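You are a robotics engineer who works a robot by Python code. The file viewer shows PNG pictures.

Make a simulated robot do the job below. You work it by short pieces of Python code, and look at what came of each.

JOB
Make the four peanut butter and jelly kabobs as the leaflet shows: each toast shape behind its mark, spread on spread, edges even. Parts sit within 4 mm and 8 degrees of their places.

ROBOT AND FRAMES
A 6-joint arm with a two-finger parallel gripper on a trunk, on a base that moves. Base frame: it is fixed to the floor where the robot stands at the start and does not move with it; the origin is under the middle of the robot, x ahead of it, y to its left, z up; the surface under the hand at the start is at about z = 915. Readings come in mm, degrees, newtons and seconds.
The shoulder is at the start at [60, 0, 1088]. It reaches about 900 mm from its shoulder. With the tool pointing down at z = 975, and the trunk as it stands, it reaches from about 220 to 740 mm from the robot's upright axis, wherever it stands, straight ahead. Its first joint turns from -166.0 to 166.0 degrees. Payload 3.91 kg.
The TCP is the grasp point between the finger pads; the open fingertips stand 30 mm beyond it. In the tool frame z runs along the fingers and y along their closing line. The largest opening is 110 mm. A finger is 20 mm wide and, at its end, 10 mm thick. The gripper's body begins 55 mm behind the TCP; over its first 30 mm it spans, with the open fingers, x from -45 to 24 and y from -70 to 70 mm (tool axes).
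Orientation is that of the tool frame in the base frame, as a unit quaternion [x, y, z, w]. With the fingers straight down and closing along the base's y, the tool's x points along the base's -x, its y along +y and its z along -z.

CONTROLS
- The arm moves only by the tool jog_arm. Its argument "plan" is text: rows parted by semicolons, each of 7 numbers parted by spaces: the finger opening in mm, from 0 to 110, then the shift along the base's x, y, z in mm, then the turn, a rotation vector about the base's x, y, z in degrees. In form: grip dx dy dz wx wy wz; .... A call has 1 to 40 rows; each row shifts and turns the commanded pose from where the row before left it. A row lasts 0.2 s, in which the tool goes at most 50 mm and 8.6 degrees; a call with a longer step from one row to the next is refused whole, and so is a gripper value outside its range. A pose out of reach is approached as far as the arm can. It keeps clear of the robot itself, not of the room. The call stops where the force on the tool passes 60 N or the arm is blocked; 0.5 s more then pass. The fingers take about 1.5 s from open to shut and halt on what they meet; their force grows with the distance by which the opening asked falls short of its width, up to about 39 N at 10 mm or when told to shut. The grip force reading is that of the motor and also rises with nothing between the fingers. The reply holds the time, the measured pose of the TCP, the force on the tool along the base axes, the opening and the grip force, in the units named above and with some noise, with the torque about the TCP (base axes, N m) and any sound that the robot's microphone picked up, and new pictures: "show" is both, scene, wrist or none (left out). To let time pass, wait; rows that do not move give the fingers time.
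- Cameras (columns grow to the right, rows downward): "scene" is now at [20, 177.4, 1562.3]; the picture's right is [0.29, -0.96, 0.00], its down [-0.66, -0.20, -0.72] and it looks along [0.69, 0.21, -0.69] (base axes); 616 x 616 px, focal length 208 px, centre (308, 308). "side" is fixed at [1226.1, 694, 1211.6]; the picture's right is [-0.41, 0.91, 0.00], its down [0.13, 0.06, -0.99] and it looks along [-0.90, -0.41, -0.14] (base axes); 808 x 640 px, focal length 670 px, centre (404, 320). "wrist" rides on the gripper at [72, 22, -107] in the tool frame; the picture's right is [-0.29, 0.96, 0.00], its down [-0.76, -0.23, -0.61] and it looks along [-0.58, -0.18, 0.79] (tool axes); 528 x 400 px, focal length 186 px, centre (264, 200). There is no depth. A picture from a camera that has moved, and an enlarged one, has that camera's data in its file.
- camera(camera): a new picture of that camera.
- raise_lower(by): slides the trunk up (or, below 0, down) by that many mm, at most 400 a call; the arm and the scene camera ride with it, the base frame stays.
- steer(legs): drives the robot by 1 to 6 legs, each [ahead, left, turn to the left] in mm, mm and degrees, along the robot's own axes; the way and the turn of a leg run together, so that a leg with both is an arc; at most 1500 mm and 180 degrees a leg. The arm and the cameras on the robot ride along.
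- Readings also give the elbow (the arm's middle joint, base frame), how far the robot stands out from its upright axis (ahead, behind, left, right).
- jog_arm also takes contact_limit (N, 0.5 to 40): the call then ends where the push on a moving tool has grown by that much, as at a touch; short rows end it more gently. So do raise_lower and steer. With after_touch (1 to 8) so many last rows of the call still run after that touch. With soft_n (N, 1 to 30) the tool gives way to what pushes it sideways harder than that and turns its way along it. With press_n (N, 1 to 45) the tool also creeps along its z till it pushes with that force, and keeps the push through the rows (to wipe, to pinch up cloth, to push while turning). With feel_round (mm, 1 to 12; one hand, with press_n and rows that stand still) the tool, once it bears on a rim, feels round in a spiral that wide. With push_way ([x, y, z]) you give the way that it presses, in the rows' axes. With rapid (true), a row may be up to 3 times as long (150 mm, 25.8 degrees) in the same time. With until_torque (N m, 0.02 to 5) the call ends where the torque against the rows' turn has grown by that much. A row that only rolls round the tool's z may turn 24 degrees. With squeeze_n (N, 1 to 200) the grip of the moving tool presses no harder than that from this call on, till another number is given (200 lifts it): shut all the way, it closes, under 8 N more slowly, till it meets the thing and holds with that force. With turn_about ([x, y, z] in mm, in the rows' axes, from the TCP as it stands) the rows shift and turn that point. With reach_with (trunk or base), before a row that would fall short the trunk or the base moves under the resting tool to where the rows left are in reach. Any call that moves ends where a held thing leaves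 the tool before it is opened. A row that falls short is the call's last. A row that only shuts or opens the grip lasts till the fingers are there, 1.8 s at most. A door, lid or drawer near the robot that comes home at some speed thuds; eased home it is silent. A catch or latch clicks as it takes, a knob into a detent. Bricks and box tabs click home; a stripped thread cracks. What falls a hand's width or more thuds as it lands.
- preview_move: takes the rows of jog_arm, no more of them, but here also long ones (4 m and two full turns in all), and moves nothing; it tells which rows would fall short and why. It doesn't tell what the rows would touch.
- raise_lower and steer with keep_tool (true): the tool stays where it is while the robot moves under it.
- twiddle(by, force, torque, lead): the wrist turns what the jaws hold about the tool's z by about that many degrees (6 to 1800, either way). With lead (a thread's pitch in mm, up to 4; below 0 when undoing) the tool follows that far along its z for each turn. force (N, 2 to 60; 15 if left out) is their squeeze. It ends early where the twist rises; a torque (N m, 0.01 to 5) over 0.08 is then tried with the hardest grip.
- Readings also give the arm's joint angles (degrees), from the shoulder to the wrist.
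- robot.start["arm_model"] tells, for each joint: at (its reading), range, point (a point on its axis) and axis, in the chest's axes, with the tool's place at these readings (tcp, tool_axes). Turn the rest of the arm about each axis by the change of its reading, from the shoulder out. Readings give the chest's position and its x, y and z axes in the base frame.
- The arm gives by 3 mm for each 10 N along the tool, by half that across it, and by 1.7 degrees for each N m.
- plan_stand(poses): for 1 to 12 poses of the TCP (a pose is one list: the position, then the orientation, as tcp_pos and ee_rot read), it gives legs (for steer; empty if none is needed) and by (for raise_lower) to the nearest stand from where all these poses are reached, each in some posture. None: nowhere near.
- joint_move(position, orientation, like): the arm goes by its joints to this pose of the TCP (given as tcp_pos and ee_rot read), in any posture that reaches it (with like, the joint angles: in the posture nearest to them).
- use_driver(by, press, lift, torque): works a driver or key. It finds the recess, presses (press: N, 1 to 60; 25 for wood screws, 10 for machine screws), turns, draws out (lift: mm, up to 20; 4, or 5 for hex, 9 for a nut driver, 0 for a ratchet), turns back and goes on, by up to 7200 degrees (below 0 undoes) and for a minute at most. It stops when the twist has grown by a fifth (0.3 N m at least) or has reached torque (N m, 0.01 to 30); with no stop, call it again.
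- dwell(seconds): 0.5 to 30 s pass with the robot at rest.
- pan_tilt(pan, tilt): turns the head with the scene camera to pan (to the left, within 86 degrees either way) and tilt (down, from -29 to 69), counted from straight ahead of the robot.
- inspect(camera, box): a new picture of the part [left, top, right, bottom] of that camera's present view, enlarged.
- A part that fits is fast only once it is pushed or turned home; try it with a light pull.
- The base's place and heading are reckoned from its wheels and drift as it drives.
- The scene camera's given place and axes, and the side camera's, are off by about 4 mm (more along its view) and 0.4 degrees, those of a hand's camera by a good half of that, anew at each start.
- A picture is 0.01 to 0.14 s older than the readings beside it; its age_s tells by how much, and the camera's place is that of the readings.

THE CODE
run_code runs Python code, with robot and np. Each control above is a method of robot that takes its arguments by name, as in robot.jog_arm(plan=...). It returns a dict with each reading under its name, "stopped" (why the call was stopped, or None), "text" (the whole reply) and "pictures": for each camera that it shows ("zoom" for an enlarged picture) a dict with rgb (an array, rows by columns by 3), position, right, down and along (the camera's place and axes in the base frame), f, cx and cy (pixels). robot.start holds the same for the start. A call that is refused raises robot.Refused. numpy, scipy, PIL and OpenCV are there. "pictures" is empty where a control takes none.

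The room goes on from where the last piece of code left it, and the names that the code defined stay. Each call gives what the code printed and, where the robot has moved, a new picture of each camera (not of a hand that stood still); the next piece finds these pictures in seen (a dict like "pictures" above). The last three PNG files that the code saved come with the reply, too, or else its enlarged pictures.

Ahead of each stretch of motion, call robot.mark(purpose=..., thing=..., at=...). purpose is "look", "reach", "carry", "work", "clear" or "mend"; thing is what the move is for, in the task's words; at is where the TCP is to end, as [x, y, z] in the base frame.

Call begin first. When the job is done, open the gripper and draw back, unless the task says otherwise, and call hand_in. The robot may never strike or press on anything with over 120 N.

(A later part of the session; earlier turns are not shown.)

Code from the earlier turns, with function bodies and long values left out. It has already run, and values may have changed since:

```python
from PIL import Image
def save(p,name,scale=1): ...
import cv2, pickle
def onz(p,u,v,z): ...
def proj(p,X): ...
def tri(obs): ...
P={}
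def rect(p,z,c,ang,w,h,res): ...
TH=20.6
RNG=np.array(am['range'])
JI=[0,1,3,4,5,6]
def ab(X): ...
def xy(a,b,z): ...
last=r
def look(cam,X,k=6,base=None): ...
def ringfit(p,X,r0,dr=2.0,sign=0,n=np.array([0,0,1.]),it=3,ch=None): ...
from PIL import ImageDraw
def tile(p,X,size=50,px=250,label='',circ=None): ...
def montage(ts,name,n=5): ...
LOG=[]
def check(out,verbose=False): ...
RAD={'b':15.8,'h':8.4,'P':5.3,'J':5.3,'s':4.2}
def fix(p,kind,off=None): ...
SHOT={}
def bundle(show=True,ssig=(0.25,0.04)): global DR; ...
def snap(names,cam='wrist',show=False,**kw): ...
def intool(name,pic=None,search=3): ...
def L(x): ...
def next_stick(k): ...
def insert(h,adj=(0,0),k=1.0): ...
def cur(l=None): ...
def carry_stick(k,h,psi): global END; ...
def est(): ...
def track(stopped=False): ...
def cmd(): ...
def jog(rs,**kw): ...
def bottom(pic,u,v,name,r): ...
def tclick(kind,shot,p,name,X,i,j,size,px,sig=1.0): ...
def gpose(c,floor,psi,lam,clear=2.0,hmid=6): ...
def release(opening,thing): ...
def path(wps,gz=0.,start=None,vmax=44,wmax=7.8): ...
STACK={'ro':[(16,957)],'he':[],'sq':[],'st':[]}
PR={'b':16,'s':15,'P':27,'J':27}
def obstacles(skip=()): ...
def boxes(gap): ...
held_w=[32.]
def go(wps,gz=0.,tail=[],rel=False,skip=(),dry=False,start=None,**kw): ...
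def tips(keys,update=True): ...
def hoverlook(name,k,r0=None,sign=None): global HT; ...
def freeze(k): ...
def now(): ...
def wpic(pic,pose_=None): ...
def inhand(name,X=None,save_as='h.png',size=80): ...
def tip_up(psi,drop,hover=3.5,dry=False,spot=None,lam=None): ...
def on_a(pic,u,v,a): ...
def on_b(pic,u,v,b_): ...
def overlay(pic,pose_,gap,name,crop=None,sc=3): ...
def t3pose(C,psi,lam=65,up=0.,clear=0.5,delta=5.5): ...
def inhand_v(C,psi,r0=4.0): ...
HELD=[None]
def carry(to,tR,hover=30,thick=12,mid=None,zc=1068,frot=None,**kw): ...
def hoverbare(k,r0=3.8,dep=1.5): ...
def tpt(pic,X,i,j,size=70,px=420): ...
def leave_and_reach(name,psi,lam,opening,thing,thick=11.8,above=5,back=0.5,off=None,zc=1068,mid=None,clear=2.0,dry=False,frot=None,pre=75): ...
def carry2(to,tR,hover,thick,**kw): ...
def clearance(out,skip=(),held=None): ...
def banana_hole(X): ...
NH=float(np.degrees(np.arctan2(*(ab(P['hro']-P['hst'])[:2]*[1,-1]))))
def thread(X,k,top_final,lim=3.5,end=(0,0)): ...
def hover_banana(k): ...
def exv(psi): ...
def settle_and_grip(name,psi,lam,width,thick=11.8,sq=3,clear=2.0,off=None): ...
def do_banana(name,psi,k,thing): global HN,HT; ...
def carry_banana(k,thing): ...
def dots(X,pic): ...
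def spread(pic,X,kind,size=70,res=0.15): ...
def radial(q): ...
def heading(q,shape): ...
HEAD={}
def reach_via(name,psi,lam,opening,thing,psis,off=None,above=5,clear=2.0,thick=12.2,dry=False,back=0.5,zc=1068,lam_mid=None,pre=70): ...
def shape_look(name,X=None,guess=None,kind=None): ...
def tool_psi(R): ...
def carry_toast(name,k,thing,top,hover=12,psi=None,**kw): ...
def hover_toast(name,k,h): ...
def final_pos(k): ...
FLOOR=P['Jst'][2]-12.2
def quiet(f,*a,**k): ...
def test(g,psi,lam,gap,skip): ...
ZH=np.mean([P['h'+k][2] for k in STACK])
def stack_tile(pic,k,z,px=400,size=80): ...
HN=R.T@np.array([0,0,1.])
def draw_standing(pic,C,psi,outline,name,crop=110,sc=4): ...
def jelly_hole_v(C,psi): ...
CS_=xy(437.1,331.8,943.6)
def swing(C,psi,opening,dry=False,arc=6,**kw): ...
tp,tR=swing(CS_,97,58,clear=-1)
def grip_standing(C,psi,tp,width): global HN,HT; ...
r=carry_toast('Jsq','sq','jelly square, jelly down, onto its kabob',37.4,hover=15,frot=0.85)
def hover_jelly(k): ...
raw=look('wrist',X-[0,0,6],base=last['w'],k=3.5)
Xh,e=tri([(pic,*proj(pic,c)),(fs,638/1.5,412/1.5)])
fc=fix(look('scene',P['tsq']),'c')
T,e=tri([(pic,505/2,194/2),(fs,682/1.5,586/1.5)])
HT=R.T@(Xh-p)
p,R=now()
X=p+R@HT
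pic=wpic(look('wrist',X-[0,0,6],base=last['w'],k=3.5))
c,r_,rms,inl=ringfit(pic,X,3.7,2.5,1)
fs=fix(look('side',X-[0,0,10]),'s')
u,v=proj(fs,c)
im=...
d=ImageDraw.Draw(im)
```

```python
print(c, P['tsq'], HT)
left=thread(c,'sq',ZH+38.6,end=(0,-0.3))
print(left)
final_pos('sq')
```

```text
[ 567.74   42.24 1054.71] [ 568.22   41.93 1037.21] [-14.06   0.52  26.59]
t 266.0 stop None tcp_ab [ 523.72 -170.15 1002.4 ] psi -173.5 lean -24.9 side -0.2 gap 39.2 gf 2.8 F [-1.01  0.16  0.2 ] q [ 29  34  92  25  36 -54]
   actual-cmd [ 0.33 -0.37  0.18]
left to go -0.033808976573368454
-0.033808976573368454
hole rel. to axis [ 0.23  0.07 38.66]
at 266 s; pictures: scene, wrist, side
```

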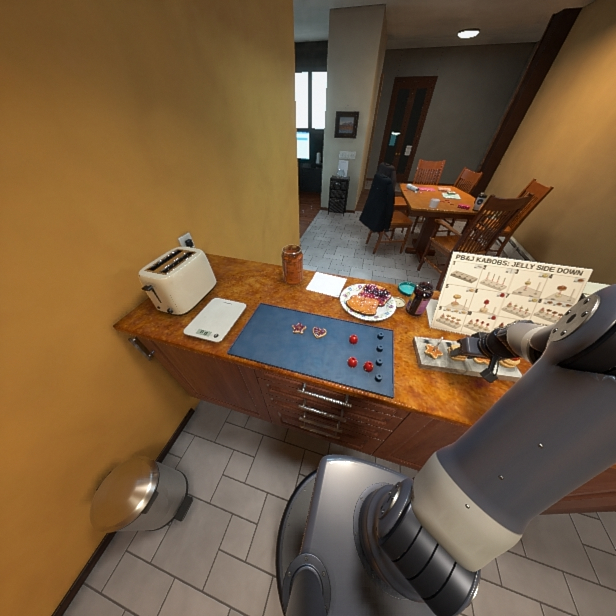

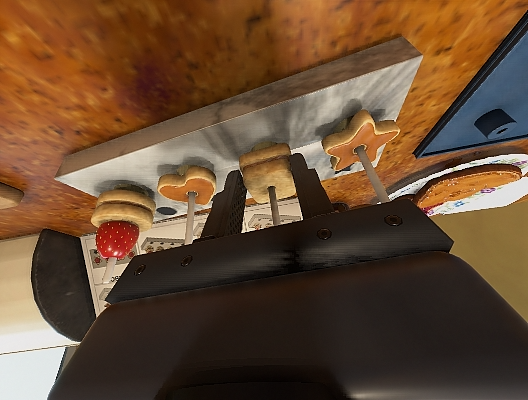

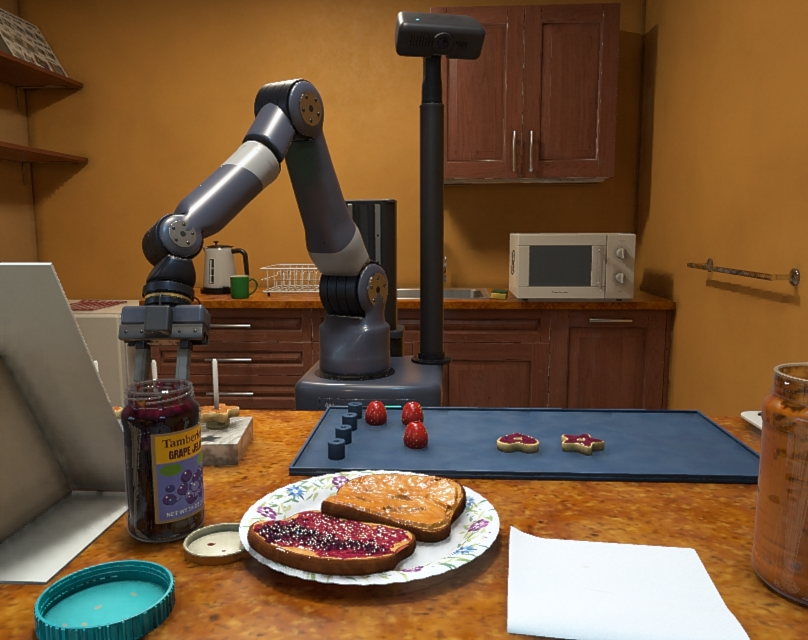

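```python
p=robot.inspect(camera='wrist',box=[210,110,330,230])
import inspect as _i
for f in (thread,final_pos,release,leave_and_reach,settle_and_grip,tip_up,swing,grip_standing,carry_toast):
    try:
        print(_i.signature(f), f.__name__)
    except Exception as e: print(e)
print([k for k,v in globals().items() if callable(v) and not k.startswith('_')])
```

```text
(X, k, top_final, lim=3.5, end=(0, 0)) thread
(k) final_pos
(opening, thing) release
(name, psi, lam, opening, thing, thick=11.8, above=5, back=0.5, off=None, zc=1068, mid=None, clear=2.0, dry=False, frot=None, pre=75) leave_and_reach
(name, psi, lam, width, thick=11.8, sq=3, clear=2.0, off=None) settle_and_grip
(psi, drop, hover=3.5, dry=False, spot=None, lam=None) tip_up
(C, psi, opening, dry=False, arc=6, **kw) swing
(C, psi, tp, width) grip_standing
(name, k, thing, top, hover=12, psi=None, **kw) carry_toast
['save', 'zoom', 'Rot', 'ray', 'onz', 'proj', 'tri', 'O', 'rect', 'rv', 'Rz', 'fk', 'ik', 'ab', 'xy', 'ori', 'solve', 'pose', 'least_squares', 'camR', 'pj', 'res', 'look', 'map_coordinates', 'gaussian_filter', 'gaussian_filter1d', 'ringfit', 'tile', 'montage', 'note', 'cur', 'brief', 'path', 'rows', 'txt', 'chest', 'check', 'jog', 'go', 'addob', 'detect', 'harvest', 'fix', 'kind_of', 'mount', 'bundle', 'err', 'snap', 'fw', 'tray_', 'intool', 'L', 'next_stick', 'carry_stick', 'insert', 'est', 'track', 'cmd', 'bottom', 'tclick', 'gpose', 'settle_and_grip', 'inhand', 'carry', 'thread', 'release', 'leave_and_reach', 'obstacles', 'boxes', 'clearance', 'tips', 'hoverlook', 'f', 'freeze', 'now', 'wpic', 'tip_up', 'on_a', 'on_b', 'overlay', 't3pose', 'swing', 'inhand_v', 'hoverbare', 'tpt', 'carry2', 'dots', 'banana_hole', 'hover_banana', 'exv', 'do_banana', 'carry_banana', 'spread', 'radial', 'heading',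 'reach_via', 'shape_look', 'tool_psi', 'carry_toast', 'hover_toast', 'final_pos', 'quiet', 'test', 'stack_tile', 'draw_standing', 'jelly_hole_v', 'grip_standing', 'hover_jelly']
at 266 s; pictures: 634_zoom.png
```

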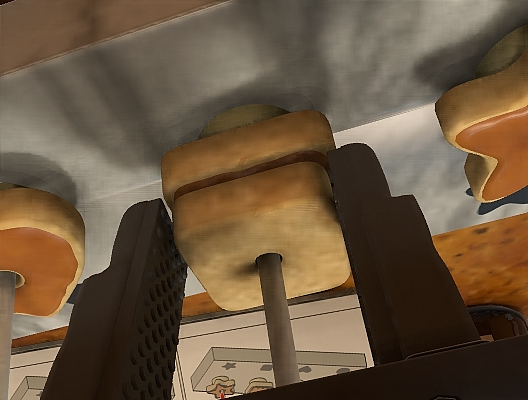

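```python
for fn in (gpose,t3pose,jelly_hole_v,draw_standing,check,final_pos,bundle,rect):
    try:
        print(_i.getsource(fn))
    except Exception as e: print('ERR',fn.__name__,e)
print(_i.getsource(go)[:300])
print({k:ab(P[k]) for k in ('Jst','Jhe','sA','sB','sC')}, RAD, PR)
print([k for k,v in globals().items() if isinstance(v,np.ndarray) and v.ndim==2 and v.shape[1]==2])
```

```text
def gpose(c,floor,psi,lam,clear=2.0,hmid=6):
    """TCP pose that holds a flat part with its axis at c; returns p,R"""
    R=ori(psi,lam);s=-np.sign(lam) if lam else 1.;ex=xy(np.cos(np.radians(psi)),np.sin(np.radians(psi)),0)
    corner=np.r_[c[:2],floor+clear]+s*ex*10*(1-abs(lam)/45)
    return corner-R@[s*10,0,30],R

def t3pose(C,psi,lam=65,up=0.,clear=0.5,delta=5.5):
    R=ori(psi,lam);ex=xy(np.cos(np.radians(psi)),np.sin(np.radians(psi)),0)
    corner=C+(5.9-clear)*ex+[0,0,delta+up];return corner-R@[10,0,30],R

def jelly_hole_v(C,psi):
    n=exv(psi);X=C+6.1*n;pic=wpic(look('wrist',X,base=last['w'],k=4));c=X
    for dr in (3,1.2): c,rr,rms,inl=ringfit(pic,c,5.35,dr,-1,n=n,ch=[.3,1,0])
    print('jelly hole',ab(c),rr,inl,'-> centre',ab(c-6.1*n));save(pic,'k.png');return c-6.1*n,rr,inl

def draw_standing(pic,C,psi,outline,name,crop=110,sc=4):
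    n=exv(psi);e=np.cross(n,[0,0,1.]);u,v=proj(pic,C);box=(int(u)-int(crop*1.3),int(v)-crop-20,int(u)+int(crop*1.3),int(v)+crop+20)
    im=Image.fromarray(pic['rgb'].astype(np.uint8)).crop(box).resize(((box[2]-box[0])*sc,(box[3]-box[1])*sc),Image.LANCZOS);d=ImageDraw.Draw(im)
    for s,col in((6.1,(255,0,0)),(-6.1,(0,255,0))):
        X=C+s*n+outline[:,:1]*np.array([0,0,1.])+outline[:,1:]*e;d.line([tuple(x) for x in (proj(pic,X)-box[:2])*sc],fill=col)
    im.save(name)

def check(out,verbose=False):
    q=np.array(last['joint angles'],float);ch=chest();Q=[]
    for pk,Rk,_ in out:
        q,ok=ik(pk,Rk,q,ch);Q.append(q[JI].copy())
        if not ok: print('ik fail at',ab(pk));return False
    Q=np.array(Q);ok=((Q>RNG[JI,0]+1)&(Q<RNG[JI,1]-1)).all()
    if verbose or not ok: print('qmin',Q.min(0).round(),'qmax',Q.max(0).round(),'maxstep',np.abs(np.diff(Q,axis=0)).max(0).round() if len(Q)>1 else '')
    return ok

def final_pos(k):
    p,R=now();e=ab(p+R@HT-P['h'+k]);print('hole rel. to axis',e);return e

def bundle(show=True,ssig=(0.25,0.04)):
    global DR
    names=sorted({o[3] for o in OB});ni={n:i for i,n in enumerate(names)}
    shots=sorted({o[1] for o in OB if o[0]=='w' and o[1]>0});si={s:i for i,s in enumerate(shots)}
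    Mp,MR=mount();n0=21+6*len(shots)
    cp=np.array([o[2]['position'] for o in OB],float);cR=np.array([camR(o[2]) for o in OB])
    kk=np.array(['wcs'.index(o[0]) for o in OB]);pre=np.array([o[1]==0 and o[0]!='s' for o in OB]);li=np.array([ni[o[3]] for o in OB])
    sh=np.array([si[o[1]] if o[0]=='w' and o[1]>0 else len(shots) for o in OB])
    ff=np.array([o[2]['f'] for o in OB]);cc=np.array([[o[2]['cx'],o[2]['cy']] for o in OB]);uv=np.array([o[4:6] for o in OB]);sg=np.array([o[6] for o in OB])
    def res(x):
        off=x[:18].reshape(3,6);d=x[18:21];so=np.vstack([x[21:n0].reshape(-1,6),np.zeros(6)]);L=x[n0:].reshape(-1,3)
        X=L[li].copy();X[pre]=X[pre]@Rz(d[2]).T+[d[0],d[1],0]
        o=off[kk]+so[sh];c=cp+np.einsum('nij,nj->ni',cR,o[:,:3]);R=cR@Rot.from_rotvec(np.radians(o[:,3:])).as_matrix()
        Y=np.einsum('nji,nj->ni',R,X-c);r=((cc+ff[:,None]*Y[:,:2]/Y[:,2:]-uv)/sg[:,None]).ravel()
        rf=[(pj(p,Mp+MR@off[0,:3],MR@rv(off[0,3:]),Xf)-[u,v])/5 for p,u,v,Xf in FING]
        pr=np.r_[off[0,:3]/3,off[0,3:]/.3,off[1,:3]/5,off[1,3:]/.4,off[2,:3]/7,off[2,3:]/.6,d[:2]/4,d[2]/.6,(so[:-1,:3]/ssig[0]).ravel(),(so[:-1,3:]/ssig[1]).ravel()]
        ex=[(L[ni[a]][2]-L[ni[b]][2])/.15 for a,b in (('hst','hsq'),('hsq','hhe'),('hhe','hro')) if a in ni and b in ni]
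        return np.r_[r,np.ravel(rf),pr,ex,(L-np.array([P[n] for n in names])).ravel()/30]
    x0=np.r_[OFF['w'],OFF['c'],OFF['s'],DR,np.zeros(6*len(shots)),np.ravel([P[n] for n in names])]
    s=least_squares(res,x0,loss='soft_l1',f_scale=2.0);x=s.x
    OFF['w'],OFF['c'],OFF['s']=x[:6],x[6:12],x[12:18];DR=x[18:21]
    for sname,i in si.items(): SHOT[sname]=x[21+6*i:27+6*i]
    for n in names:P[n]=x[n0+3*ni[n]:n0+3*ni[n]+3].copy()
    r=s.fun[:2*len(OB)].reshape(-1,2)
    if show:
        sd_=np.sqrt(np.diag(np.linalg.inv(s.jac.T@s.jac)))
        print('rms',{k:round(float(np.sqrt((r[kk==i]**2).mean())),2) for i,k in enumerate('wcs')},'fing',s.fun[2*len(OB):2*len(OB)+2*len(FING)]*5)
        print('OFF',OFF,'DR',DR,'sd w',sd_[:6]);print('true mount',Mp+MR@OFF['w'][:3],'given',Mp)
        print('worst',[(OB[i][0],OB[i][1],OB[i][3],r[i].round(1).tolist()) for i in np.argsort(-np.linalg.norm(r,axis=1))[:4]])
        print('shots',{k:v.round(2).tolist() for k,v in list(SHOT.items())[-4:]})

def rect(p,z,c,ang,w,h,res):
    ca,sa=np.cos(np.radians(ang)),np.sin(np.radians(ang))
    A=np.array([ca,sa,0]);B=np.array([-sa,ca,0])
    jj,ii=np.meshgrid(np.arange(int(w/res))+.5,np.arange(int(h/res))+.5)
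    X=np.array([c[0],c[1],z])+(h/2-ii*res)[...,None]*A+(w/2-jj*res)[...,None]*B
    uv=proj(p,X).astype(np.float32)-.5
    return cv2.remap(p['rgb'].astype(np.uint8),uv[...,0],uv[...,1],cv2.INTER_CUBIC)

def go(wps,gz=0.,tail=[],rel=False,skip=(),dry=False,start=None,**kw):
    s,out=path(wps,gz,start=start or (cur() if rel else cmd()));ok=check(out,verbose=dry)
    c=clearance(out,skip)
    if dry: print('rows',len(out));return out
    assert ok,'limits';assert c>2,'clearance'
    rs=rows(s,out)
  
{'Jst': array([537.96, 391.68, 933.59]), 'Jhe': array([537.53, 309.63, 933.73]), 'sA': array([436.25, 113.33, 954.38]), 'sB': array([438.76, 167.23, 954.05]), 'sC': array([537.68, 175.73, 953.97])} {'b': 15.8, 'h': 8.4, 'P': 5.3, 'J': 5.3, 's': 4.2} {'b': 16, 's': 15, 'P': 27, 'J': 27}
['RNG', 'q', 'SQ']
at 266 s; pictures: none, as the robot has not moved
```

```python
STACK['sq'].append((24,ZH+37.4)); HELD[0]=None
release(55,'jelly square')
print(RNG[JI])
psi=HEAD['Jst']+108; off=-9.4*exv(psi)
leave_and_reach('Jst',psi,35,70,'jelly star',thick=12.2,above=6,clear=1.2,off=off,dry=True)
```

```text
t 266.5 stop None tcp_ab [ 522.96 -169.33 1002.8 ] psi -173.5 lean -24.9 side -0.2 gap 54.4 gf 0.1 F [ 0.38  0.71 -0.1 ] q [ 29  34  92  25  36 -54]
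   ['mean force: [-0.02, 0.24, 0.08]']
   actual-cmd [-0.55 -0.04 -0.12]
[[-164.  164.]
 [ -84.  118.]
 [   2.  152.]
 [-164.  164.]
 [-115.  115.]
 [-172.  172.]]
qmin [-24.  22.  54.   8.  38. -53.] qmax [30. 60. 92. 37. 79. 75.] maxstep [ 6.  4.  4.  4.  5. 14.]
   clear: floor 7.2 [('Jst', 8.2), ('part sq 2', 9.0), ('part sq 1', 17.9), ('stick sq', 21.7), ('part st 1', 22.0)]
rows 21
at 267 s; pictures: scene, wrist, side
```

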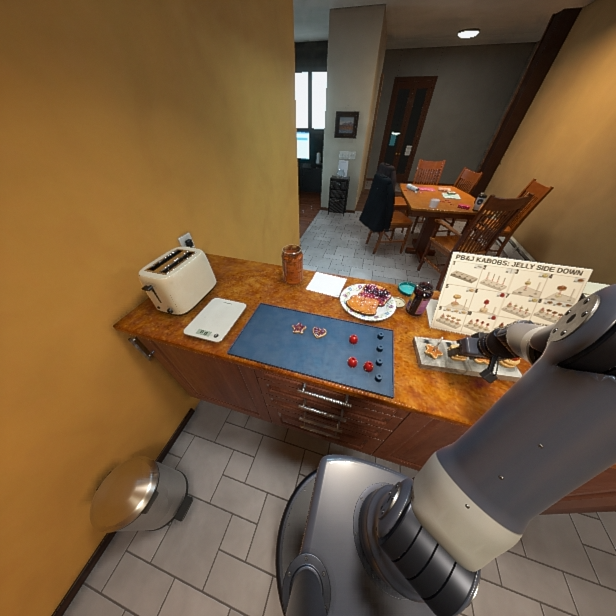

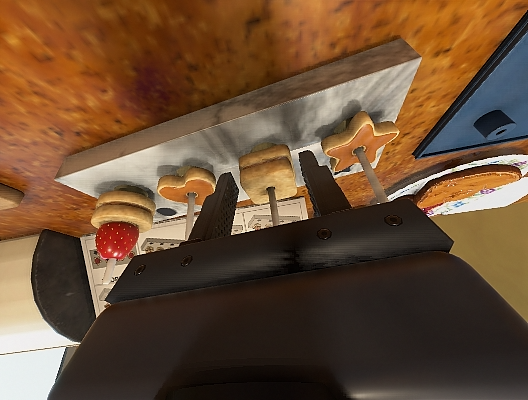

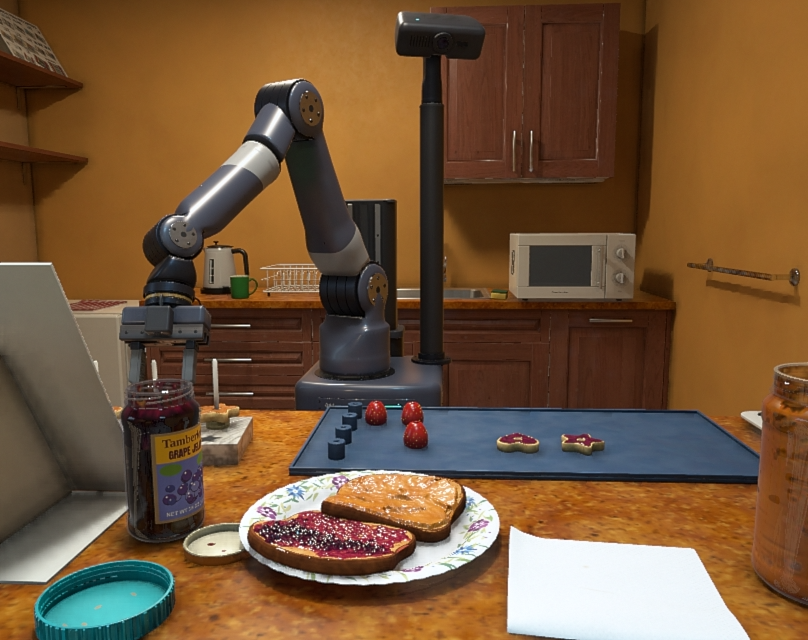

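```python
leave_and_reach('Jst',psi,35,70,'jelly star',thick=12.2,above=6,clear=1.2,off=off)
ts=snap(['Jst','Jhe','sA','sB','sC','k1','k2','k3','k4']); bundle(show=False,ssig=(0.6,0.08))
print({k:ab(P[k]) for k in ('Jst','Jhe')}, SHOT.get(len(LOG)))
c,pic=shape_look('Jst')
```

```text
clear: floor 7.2 [('Jst', 8.2), ('part sq 2', 9.0), ('part sq 1', 17.9), ('stick sq', 21.7), ('part st 1', 22.0)]
t 271.5 stop None tcp_ab [547.31 374.37 958.6 ] psi 118.4 lean 35.0 side -0.0 gap 69.8 gf 0.1 F [ 0.46 -0.49  0.5 ] q [-24  60  55  37  72  71]
   actual-cmd [-0.15  1.44 -0.42]
  err ab [ 0.14  2.18 -0.47] rot [-0.04 -0.06 -0.  ] tcp est [547.89 375.68 958.42]
{'Jst': array([537.99, 391.75, 933.58]), 'Jhe': array([537.56, 309.69, 933.72])} [-0.05  0.43  0.07 -0.02 -0.   -0.  ]
hole [537.99 391.77 933.58] 5.36 1.0
at 272 s; pictures: scene, wrist, side, h.png
```

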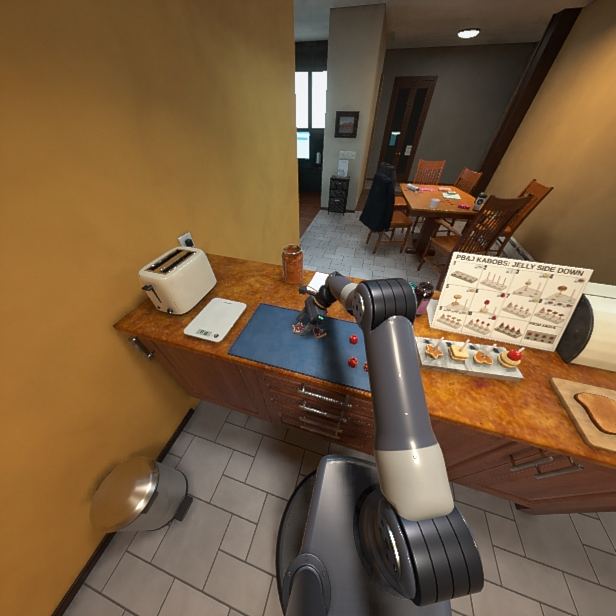

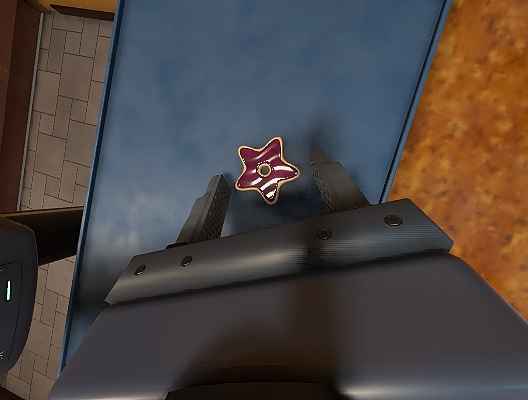

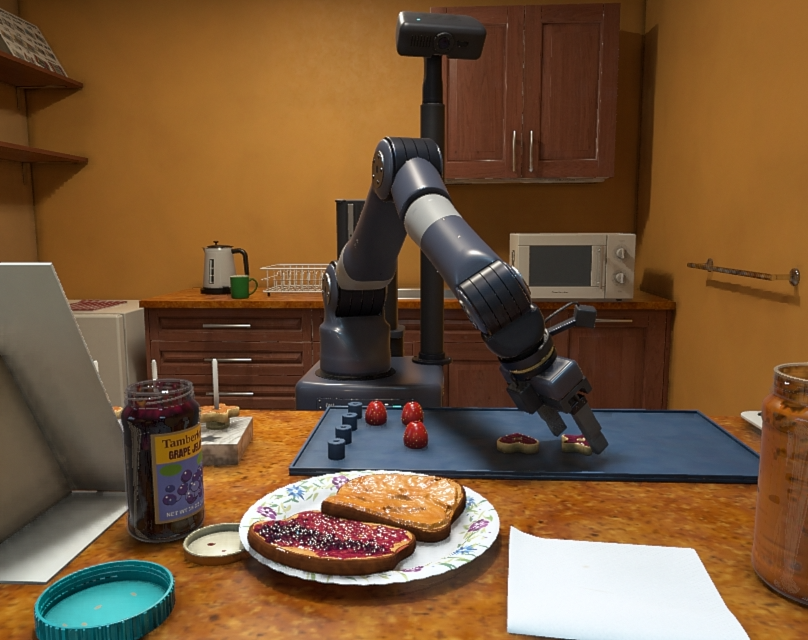

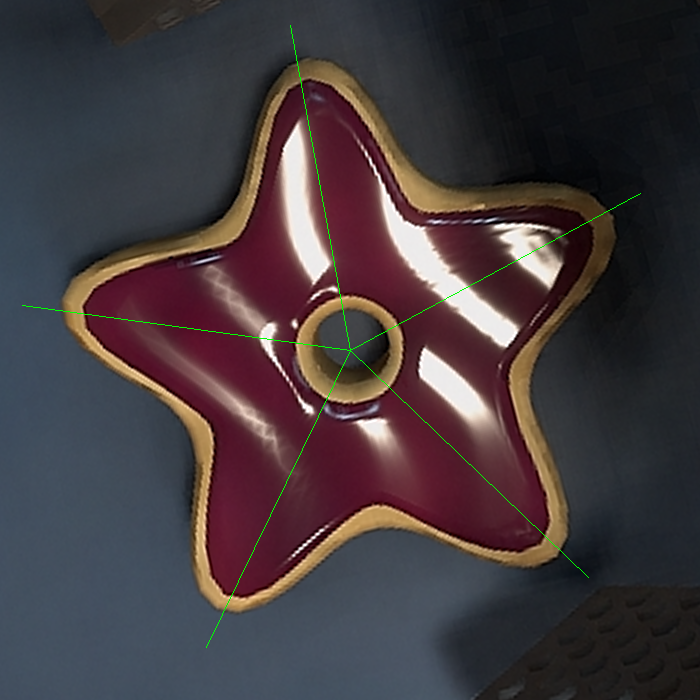

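```python
im=rect(pic,c[2]-1.5,c,TH,70,70,0.15).astype(np.float32);im=cv2.GaussianBlur(im,(0,0),1.5)
m=((im[...,0]>im[...,2]+8)|(im.sum(2)>560)).astype(np.uint8)
m=cv2.morphologyEx(m,cv2.MORPH_CLOSE,np.ones((9,9),np.uint8))
cs,_=cv2.findContours(m,cv2.RETR_EXTERNAL,cv2.CHAIN_APPROX_NONE);N=m.shape[0]
cs=[x for x in cs if cv2.pointPolygonTest(x,(N/2,N/2),False)>0]
cc_=cs[0][:,0,:].astype(float);q=np.c_[(N/2-cc_[:,1]-.5)*.15,(N/2-cc_[:,0]-.5)*.15]
print(heading(q,'st'), heading(spread(pic,c,'J'),'st'))
r=radial(q);h=heading(q,'st')
prof=np.array([[np.interp(h+72*i+s*np.arange(37),np.arange(360),r,period=360) for s in (1,-1)] for i in range(5)]).reshape(10,37)
pr=np.median(prof,0);print(pr.round(1)); print(prof[:,0].round(1))
aa=np.arange(0,361,2.);rr_=np.interp(np.abs((aa+36)%72-36),np.arange(37),pr);ST=np.c_[rr_*np.cos(np.radians(aa)),rr_*np.sin(np.radians(aa))]
i=ST[:,1].argmax();print('widest',ST[i],'bottom',ST[:,0].min(),ST[ST[:,0].argmin()])
print([(round(x,1),round(y,1)) for x,y in ST if y>ST[i,1]-3])
```

```text
8.685995181550693 5.9314334512636595
[29.7 29.5 29.3 29.2 29.1 28.9 28.6 28.2 27.8 27.4 26.9 26.3 25.8 25.3
 24.9 24.3 23.9 23.3 22.8 22.3 21.9 21.5 21.1 20.8 20.4 20.1 19.9 19.6
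 19.4 19.2 19.1 19.  18.9 18.8 18.8 18.7 18.7]
[29.4 29.4 29.5 29.5 29.7 29.7 29.8 29.8 29.7 29.7]
widest [ 7.04 28.23] bottom -24.755504069587055 [-24.76  14.29]
[(np.float64(11.6), np.float64(26.1)), (np.float64(10.9), np.float64(27.0)), (np.float64(10.0), np.float64(27.6)), (np.float64(9.2), np.float64(28.2)), (np.float64(8.1), np.float64(28.2)), (np.float64(7.0), np.float64(28.2)), (np.float64(5.9), np.float64(28.0)), (np.float64(4.8), np.float64(27.3)), (np.float64(3.7), np.float64(26.6)), (np.float64(2.7), np.float64(25.7))]
at 272 s; pictures: none, as the robot has not moved
```

```python
HEAD['Jst']=9.0;psi=117.0;off=-9.7*exv(psi)
r=settle_and_grip('Jst',psi,35,56,thick=12.2,sq=3,clear=1.2,off=off)
ts=snap(['Jhe','sA','sB','sC']); bundle(show=False,ssig=(0.6,0.08))
HT,HN,pic=inhand('Jst')
print(HT,HN)
p,R=now();print('corner',ab(p+R@[-10,0,30]-P['Jst']),(p+R@[-10,0,30]-P['Jst'])@exv(psi), (p+R@[-10,0,30])[2]-FLOOR)
```

```text
correction [-0.46 -2.08 -5.5 ] 5.34 1.0
t 273.4 stop None tcp_ab [547.84 371.5  954.7 ] psi 117.0 lean 34.9 side -0.4 gap 52.2 gf 4.7 F [-0.28  0.96 -0.2 ] q [-24  60  56  37  71  72]
   actual-cmd [0.27 0.59 1.04]
in hand Jst [ 6.04  0.48 29.81] r 5.17 0.98 world [537.85 391.78 933.59]
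[ 6.04  0.48 29.81] [ 0.57 -0.01 -0.82]
corner [  5.29 -11.84  -9.34] -12.951009543698797 2.8181390130102955
at 273 s; pictures: scene, wrist, side, h.png
```

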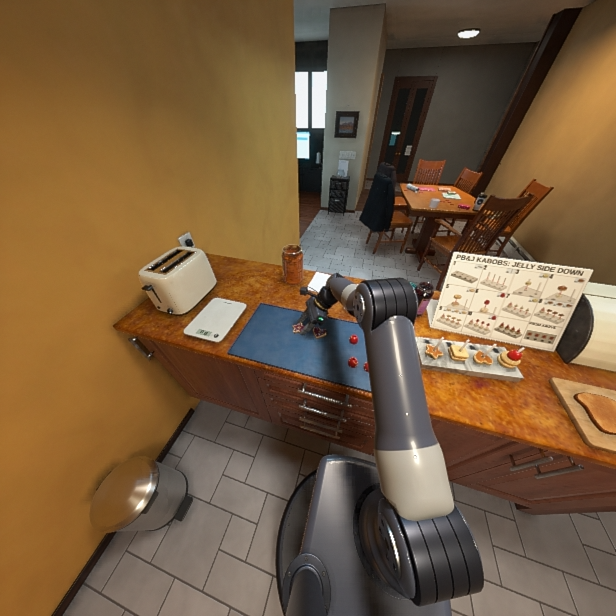

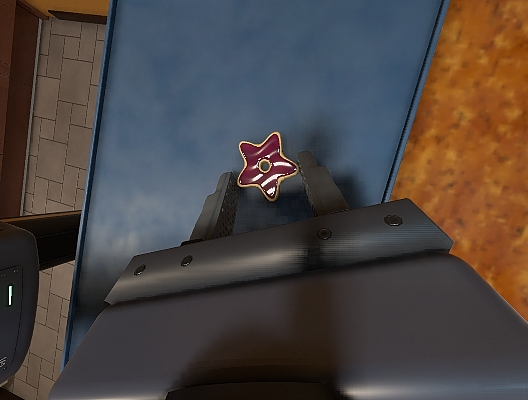

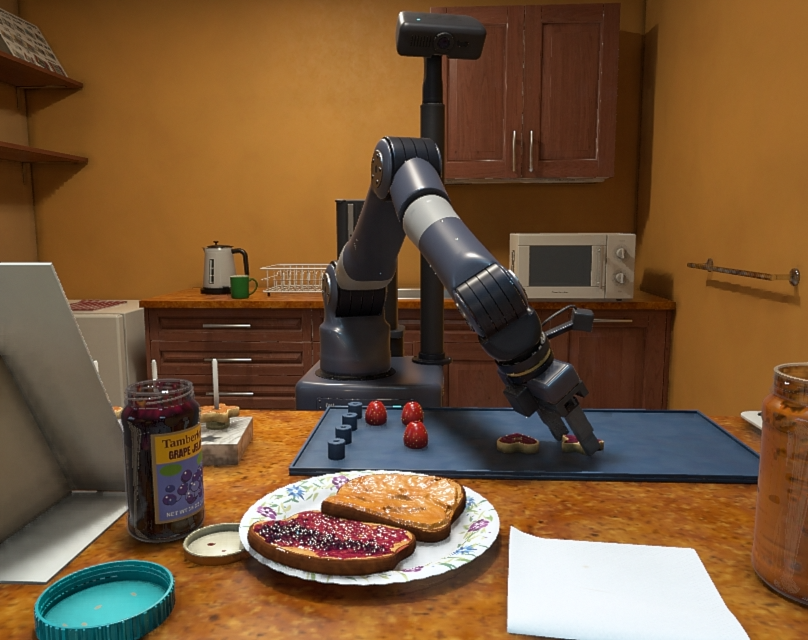

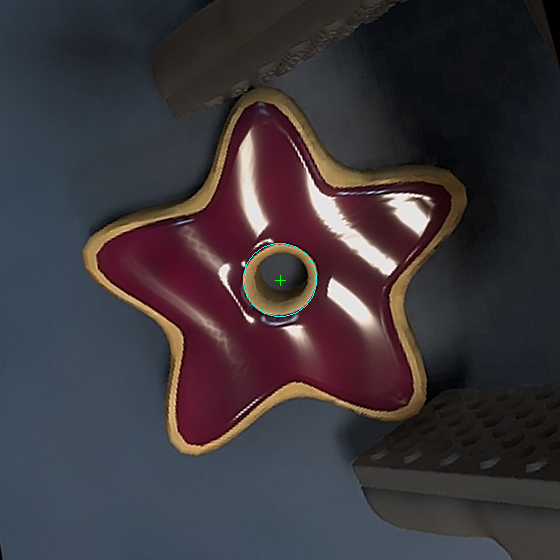

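```python
a=look('side',P['Jst'],k=6); b=look('wrist',P['Jst']-[0,0,5],k=4)
save(a,'a.png');save(b,'b.png')
print(last['opening'] if 'opening' in last else last.keys())
```

```text
dict_keys(['stopped', 'text', 'clock', 'tcp_pos', 'ee_rot', 'ft_force', 'torque', 'finger_gap', 'grip_force', 'joint angles', 'elbow', "joints allow a turn about the tool's z of", 'trunk travel left (down, up)', 'robot x, y, heading', 'stands out', 'chest position', 'chest axes', 'head pan, tilt', 'pictures', 'w'])
at 273 s; pictures: a.png, b.png
```

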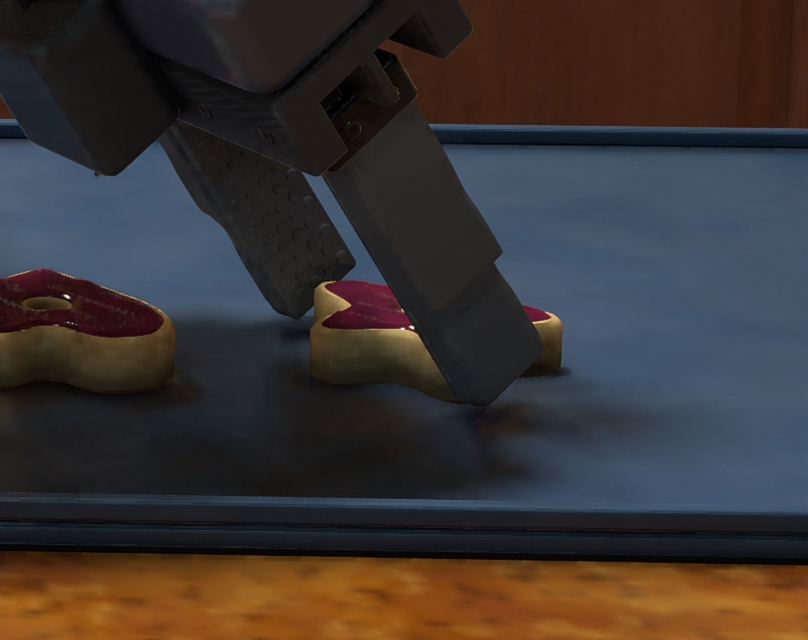

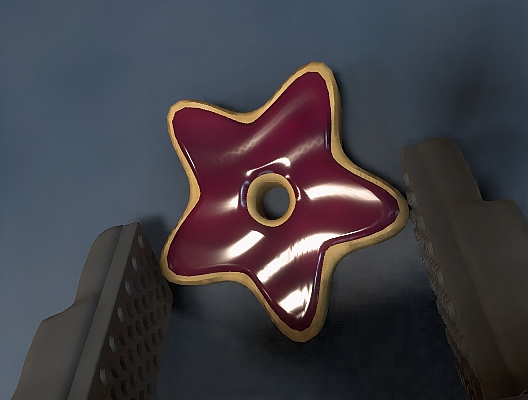

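```python
robot.mark(purpose='reach',thing='jelly star',at=L(now()[0]-[0,0,2.2]))
r=jog([[0,0,0,-1.3,0,0,0],[0,0,0,-1.2,0,0,0],[0,0,0,0,0,0,0]])
ts=snap(['Jhe','sA','sB','sC']); bundle(show=False,ssig=(0.6,0.08))
HT,HN,pic=inhand('Jst',save_as=None)
p,R=now();print('corner',(p+R@[-10,0,30]-P['Jst'])@exv(psi), (p+R@[-10,0,30])[2]-FLOOR)
a=look('side',P['Jst'],k=6);save(a,'a.png')
```

```text
t 274.8 stop None tcp_ab [549.39 369.96 952.9 ] psi 117.0 lean 34.7 side 0.0 gap 48.3 gf 5.6 F [-0.71  0.38 -0.6 ] q [-24  60  57  37  71  71]
   actual-cmd [ 0.65 -0.76  1.  ]
in hand Jst [ 7.22  1.18 27.72] r 5.18 0.74 world [539.18 390.64 933.59]
corner -14.367442087590117 0.46962909929595753
at 275 s; pictures: scene, wrist, side, a.png
```

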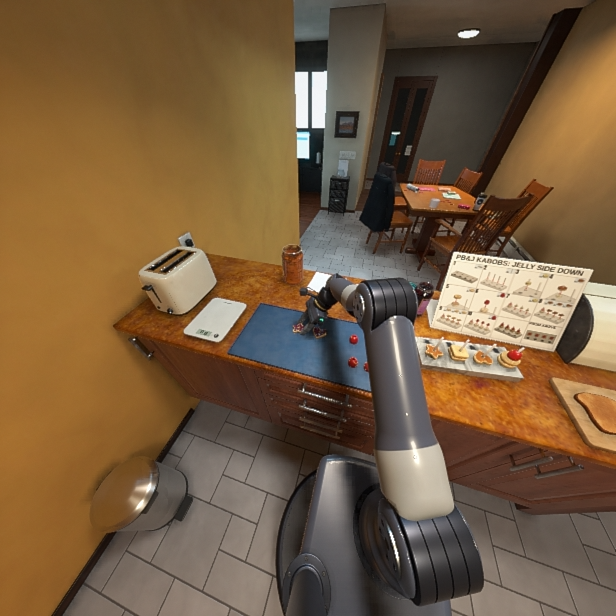

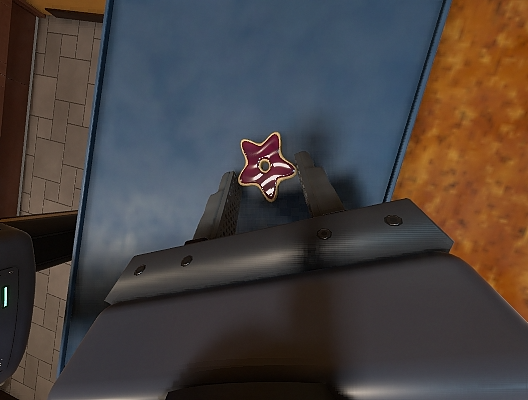

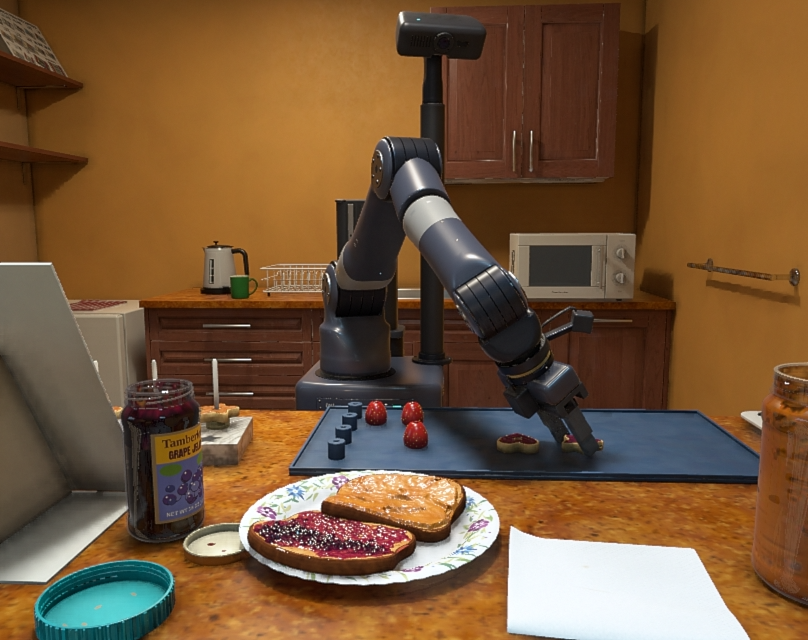

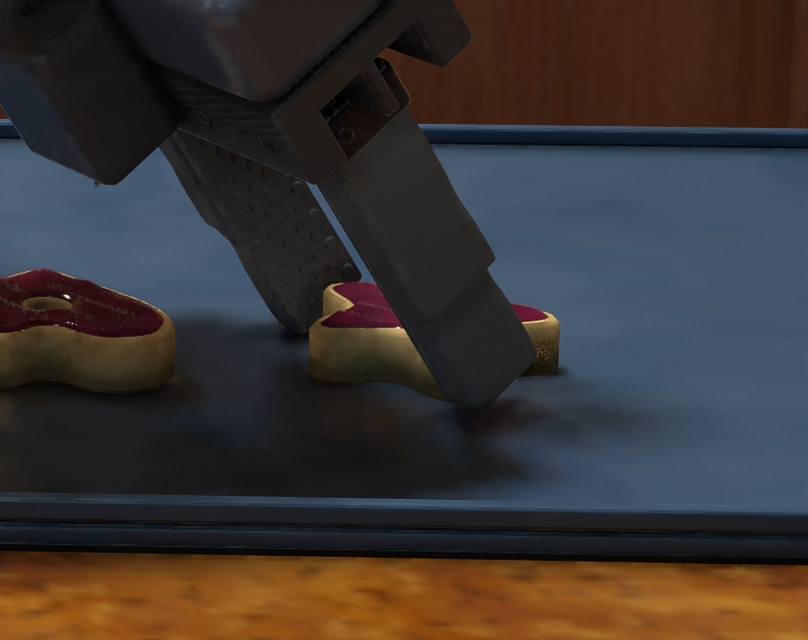

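```python
b=look('wrist',P['Jst']-[0,0,5],k=4);save(b,'b.png')
print(last['text'])
c,pic=shape_look('Jst')
```

```text
clock: 274.8
tcp_pos: [384.1, 539.6, 952.9]
ee_rot: [0.345, 0.89, 0.108, -0.278]
ft_force: [-0.8, 0.1, -0.6]
torque: [-0.01, 0.0, -0.02]
finger_gap: 48.3
grip_force: 5.6
joint angles: [-24.1, 59.7, 0.0, 56.6, 37.1, 70.6, 71.4]
elbow: [260.8, 261.6, 1295.3]
joints allow a turn about the tool's z of: [100.0, -240.0]
trunk travel left (down, up): [-528.0, 62.0]
robot x, y, heading: [-11.8, 30.5, 20.0]
stands out: [647.0, 296.0, 382.0, 296.0]
chest position: [-10.9, 32.6, 1087.3]
chest axes: [[0.9407, 0.3391, -0.001], [-0.3391, 0.9407, -0.0011], [0.0006, 0.0014, 1.0]]
head pan, tilt: [16.7, 43.6]
hole [539.19 390.63 933.59] 5.18 0.77
at 275 s; pictures: b.png, h.png
```

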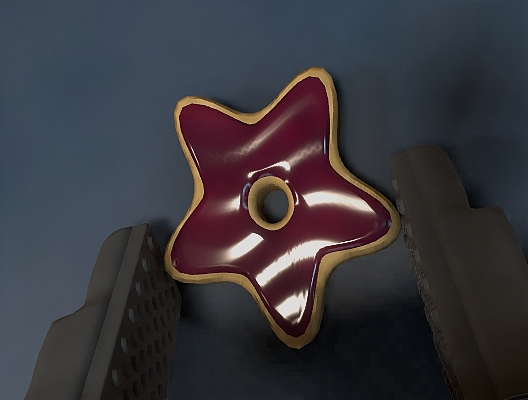

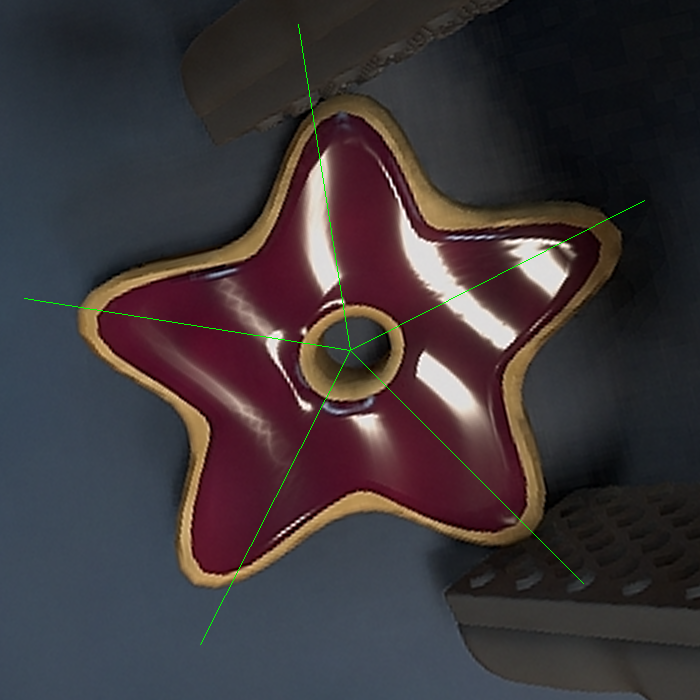

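```python
print(LOG[-1].keys())
for i,l in enumerate(LOG):
    if i>len(LOG)-75: print(i,{k:(np.round(v,1) if np.ndim(v)==0 else None) for k,v in l.items() if np.ndim(v)==0}, ab(l['p']).round())
```

```text
dict_keys(['p', 'R', 'cp', 'cR', 'q'])
22 {} [ 539.  -91. 1018.]
23 {} [375. -45. 956.]
24 {} [451. -25. 953.]
25 {} [455. -27. 948.]
26 {} [ 562. -318. 1089.]
27 {} [ 558. -318.  978.]
28 {} [ 558. -317.  978.]
29 {} [434. 392. 958.]
30 {} [438. 391. 954.]
31 {} [ 563. -319. 1083.]
32 {} [ 566. -319.  989.]
33 {} [ 565. -319.  988.]
34 {} [524. 465. 956.]
35 {} [522. 464. 950.]
36 {} [436. 415. 964.]
37 {} [436. 415. 964.]
38 {} [438. 358. 955.]
39 {} [437. 358. 955.]
40 {} [ 555. -313. 1085.]
41 {} [ 555. -317. 1004.]
42 {} [ 555. -316. 1004.]
43 {} [ 410. -114.  955.]
44 {} [ 413. -111.  951.]
45 {} [ 564. -319. 1092.]
46 {} [ 564. -321. 1019.]
47 {} [ 564. -321. 1019.]
48 {} [604. 522. 960.]
49 {} [601. 522. 956.]
50 {} [601. 519. 989.]
51 {} [600. 520. 988.]
52 {} [604. 520. 954.]
53 {} [ 547. -246. 1093.]
54 {} [ 549. -246.  978.]
55 {} [ 549. -245.  977.]
56 {} [596. 280. 961.]
57 {} [596. 280. 955.]
58 {} [596. 280. 955.]
59 {} [ 542. -169. 1092.]
60 {} [ 539. -168.  982.]
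61 {} [ 539. -168.  982.]
62 {} [368. 171. 960.]
63 {} [370. 172. 954.]
64 {} [370. 171. 954.]
65 {} [ 533.  -91. 1091.]
66 {} [532. -90. 980.]
67 {} [532. -90. 980.]
68 {} [443. 554. 961.]
69 {} [442. 555. 954.]
70 {} [ 548. -250. 1083.]
71 {} [ 550. -244.  991.]
72 {} [ 550. -244.  990.]
73 {} [435. 311. 958.]
74 {} [437. 309. 954.]
75 {} [ 540. -167. 1082.]
76 {} [ 549. -165.  995.]
77 {} [ 549. -166.  994.]
78 {} [434. 472. 956.]
79 {} [429. 468. 954.]
80 {} [ 530.  -84. 1083.]
81 {} [529. -92. 991.]
82 {} [529. -92. 992.]
83 {} [537. 543. 961.]
84 {} [537. 544. 951.]
85 {} [434. 359. 957.]
86 {} [433. 360. 953.]
87 {} [440. 309. 952.]
88 {} [441. 307. 953.]
89 {} [ 538. -162. 1084.]
90 {} [ 522. -163. 1073.]
91 {} [ 524. -170. 1002.]
92 {} [ 523. -169. 1003.]
93 {} [547. 374. 959.]
94 {} [548. 372. 955.]
95 {} [549. 370. 953.]
at 275 s; pictures: none, as the robot has not moved
```

```python
robot.mark(purpose='mend',thing='jelly star',at=L(now()[0]))
r=jog([[63,0,0,0,0,0,0]])
ts=snap(['Jhe','sA','sB','sC']); bundle(show=False,ssig=(0.6,0.08))
c,pic=shape_look('Jst',X=xy(539,390.6,933.6))
def outline(pic,c):
    im=rect(pic,c[2]-1.5,c,TH,70,70,0.15).astype(np.float32);im=cv2.GaussianBlur(im,(0,0),1.5)
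    m=((im[...,0]>im[...,2]+18)|(im.sum(2)>560)).astype(np.uint8);m=cv2.morphologyEx(m,cv2.MORPH_CLOSE,np.ones((9,9),np.uint8))
    cs,_=cv2.findContours(m,cv2.RETR_EXTERNAL,cv2.CHAIN_APPROX_NONE);N=m.shape[0]
    cs=[x for x in cs if cv2.pointPolygonTest(x,(N/2,N/2),False)>0];u=cs[0][:,0,:].astype(float)
    return np.c_[(N/2-u[:,1]-.5)*.15,(N/2-u[:,0]-.5)*.15]
q=outline(pic,c);h=heading(q,'st');r_=radial(q);print(h,[r_[(np.arange(-8,9)+int(h+72*i))%360].max().round(1) for i in range(5)])
```

```text
t 275.4 stop None tcp_ab [545.61 370.41 951.9 ] psi 117.1 lean 34.7 side -0.2 gap 63.2 gf 0.1 F [ 0.67 -1.64  0.5 ] q [-24  60  57  37  71  72]
   ['mean force: [0.16, -0.02, -0.01]']
   actual-cmd [-0.51 -0.36  0.68]
hole [537.81 391.23 933.6 ] 4.97 0.47
5.507752093555608 [np.float64(24.6), np.float64(27.7), np.float64(33.0), np.float64(33.0), np.float64(29.1)]
at 275 s; pictures: scene, wrist, side, h.png
```

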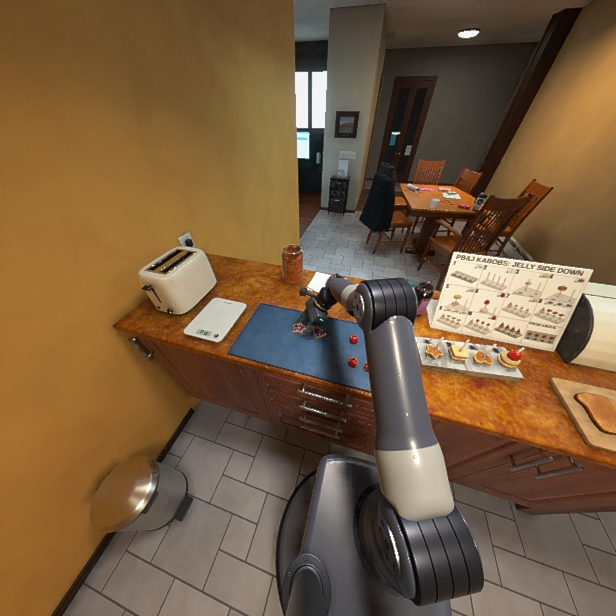

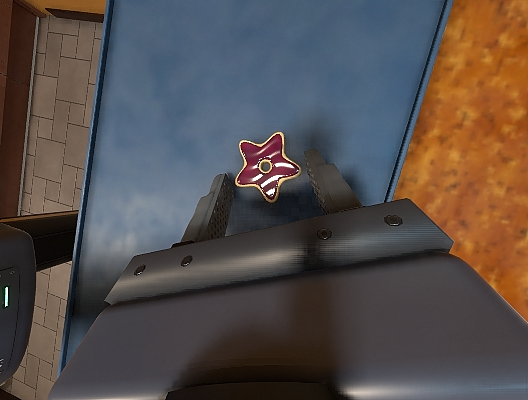

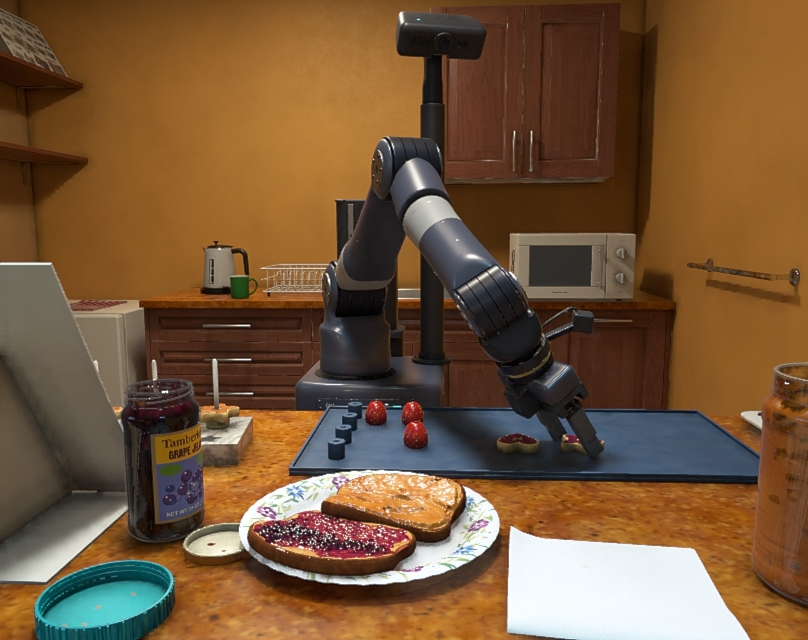

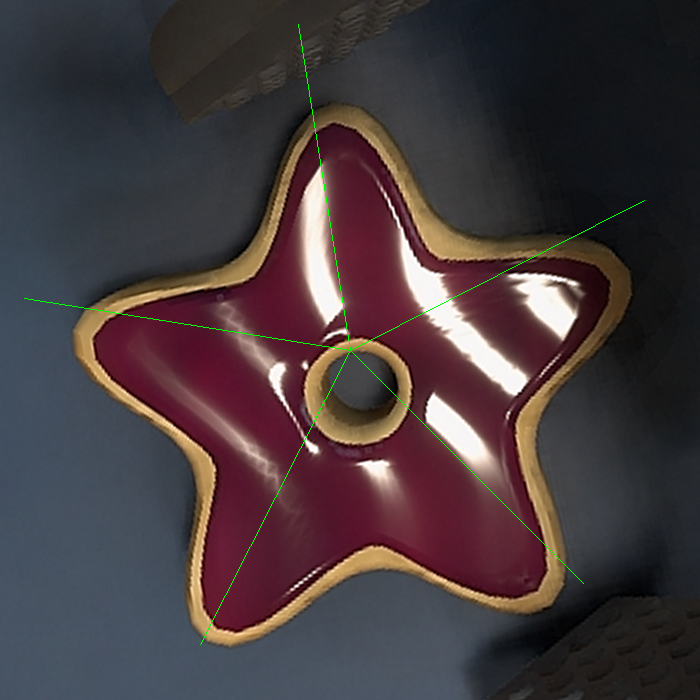

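```python
c,pic=shape_look('Jst',X=xy(533.7,390.4,933.6),guess=5.5)
q=outline(pic,c);h=heading(q,'st');r_=radial(q);print(h,[r_[(np.arange(-8,9)+int(h+72*i))%360].max().round(1) for i in range(5)])
p,R=now();print(ab(p),R.T@(c-p),(p+R@[-10,0,30])[2]-FLOOR)
```

```text
hole [533.6  390.43 933.6 ] 5.33 1.0
5.537683859644309 [np.float64(28.8), np.float64(29.4), np.float64(29.7), np.float64(29.3), np.float64(29.7)]
[542.44 370.98 953.34] [ 6.31  1.08 28.38] 1.5536595284960413
at 275 s; pictures: h.png
```

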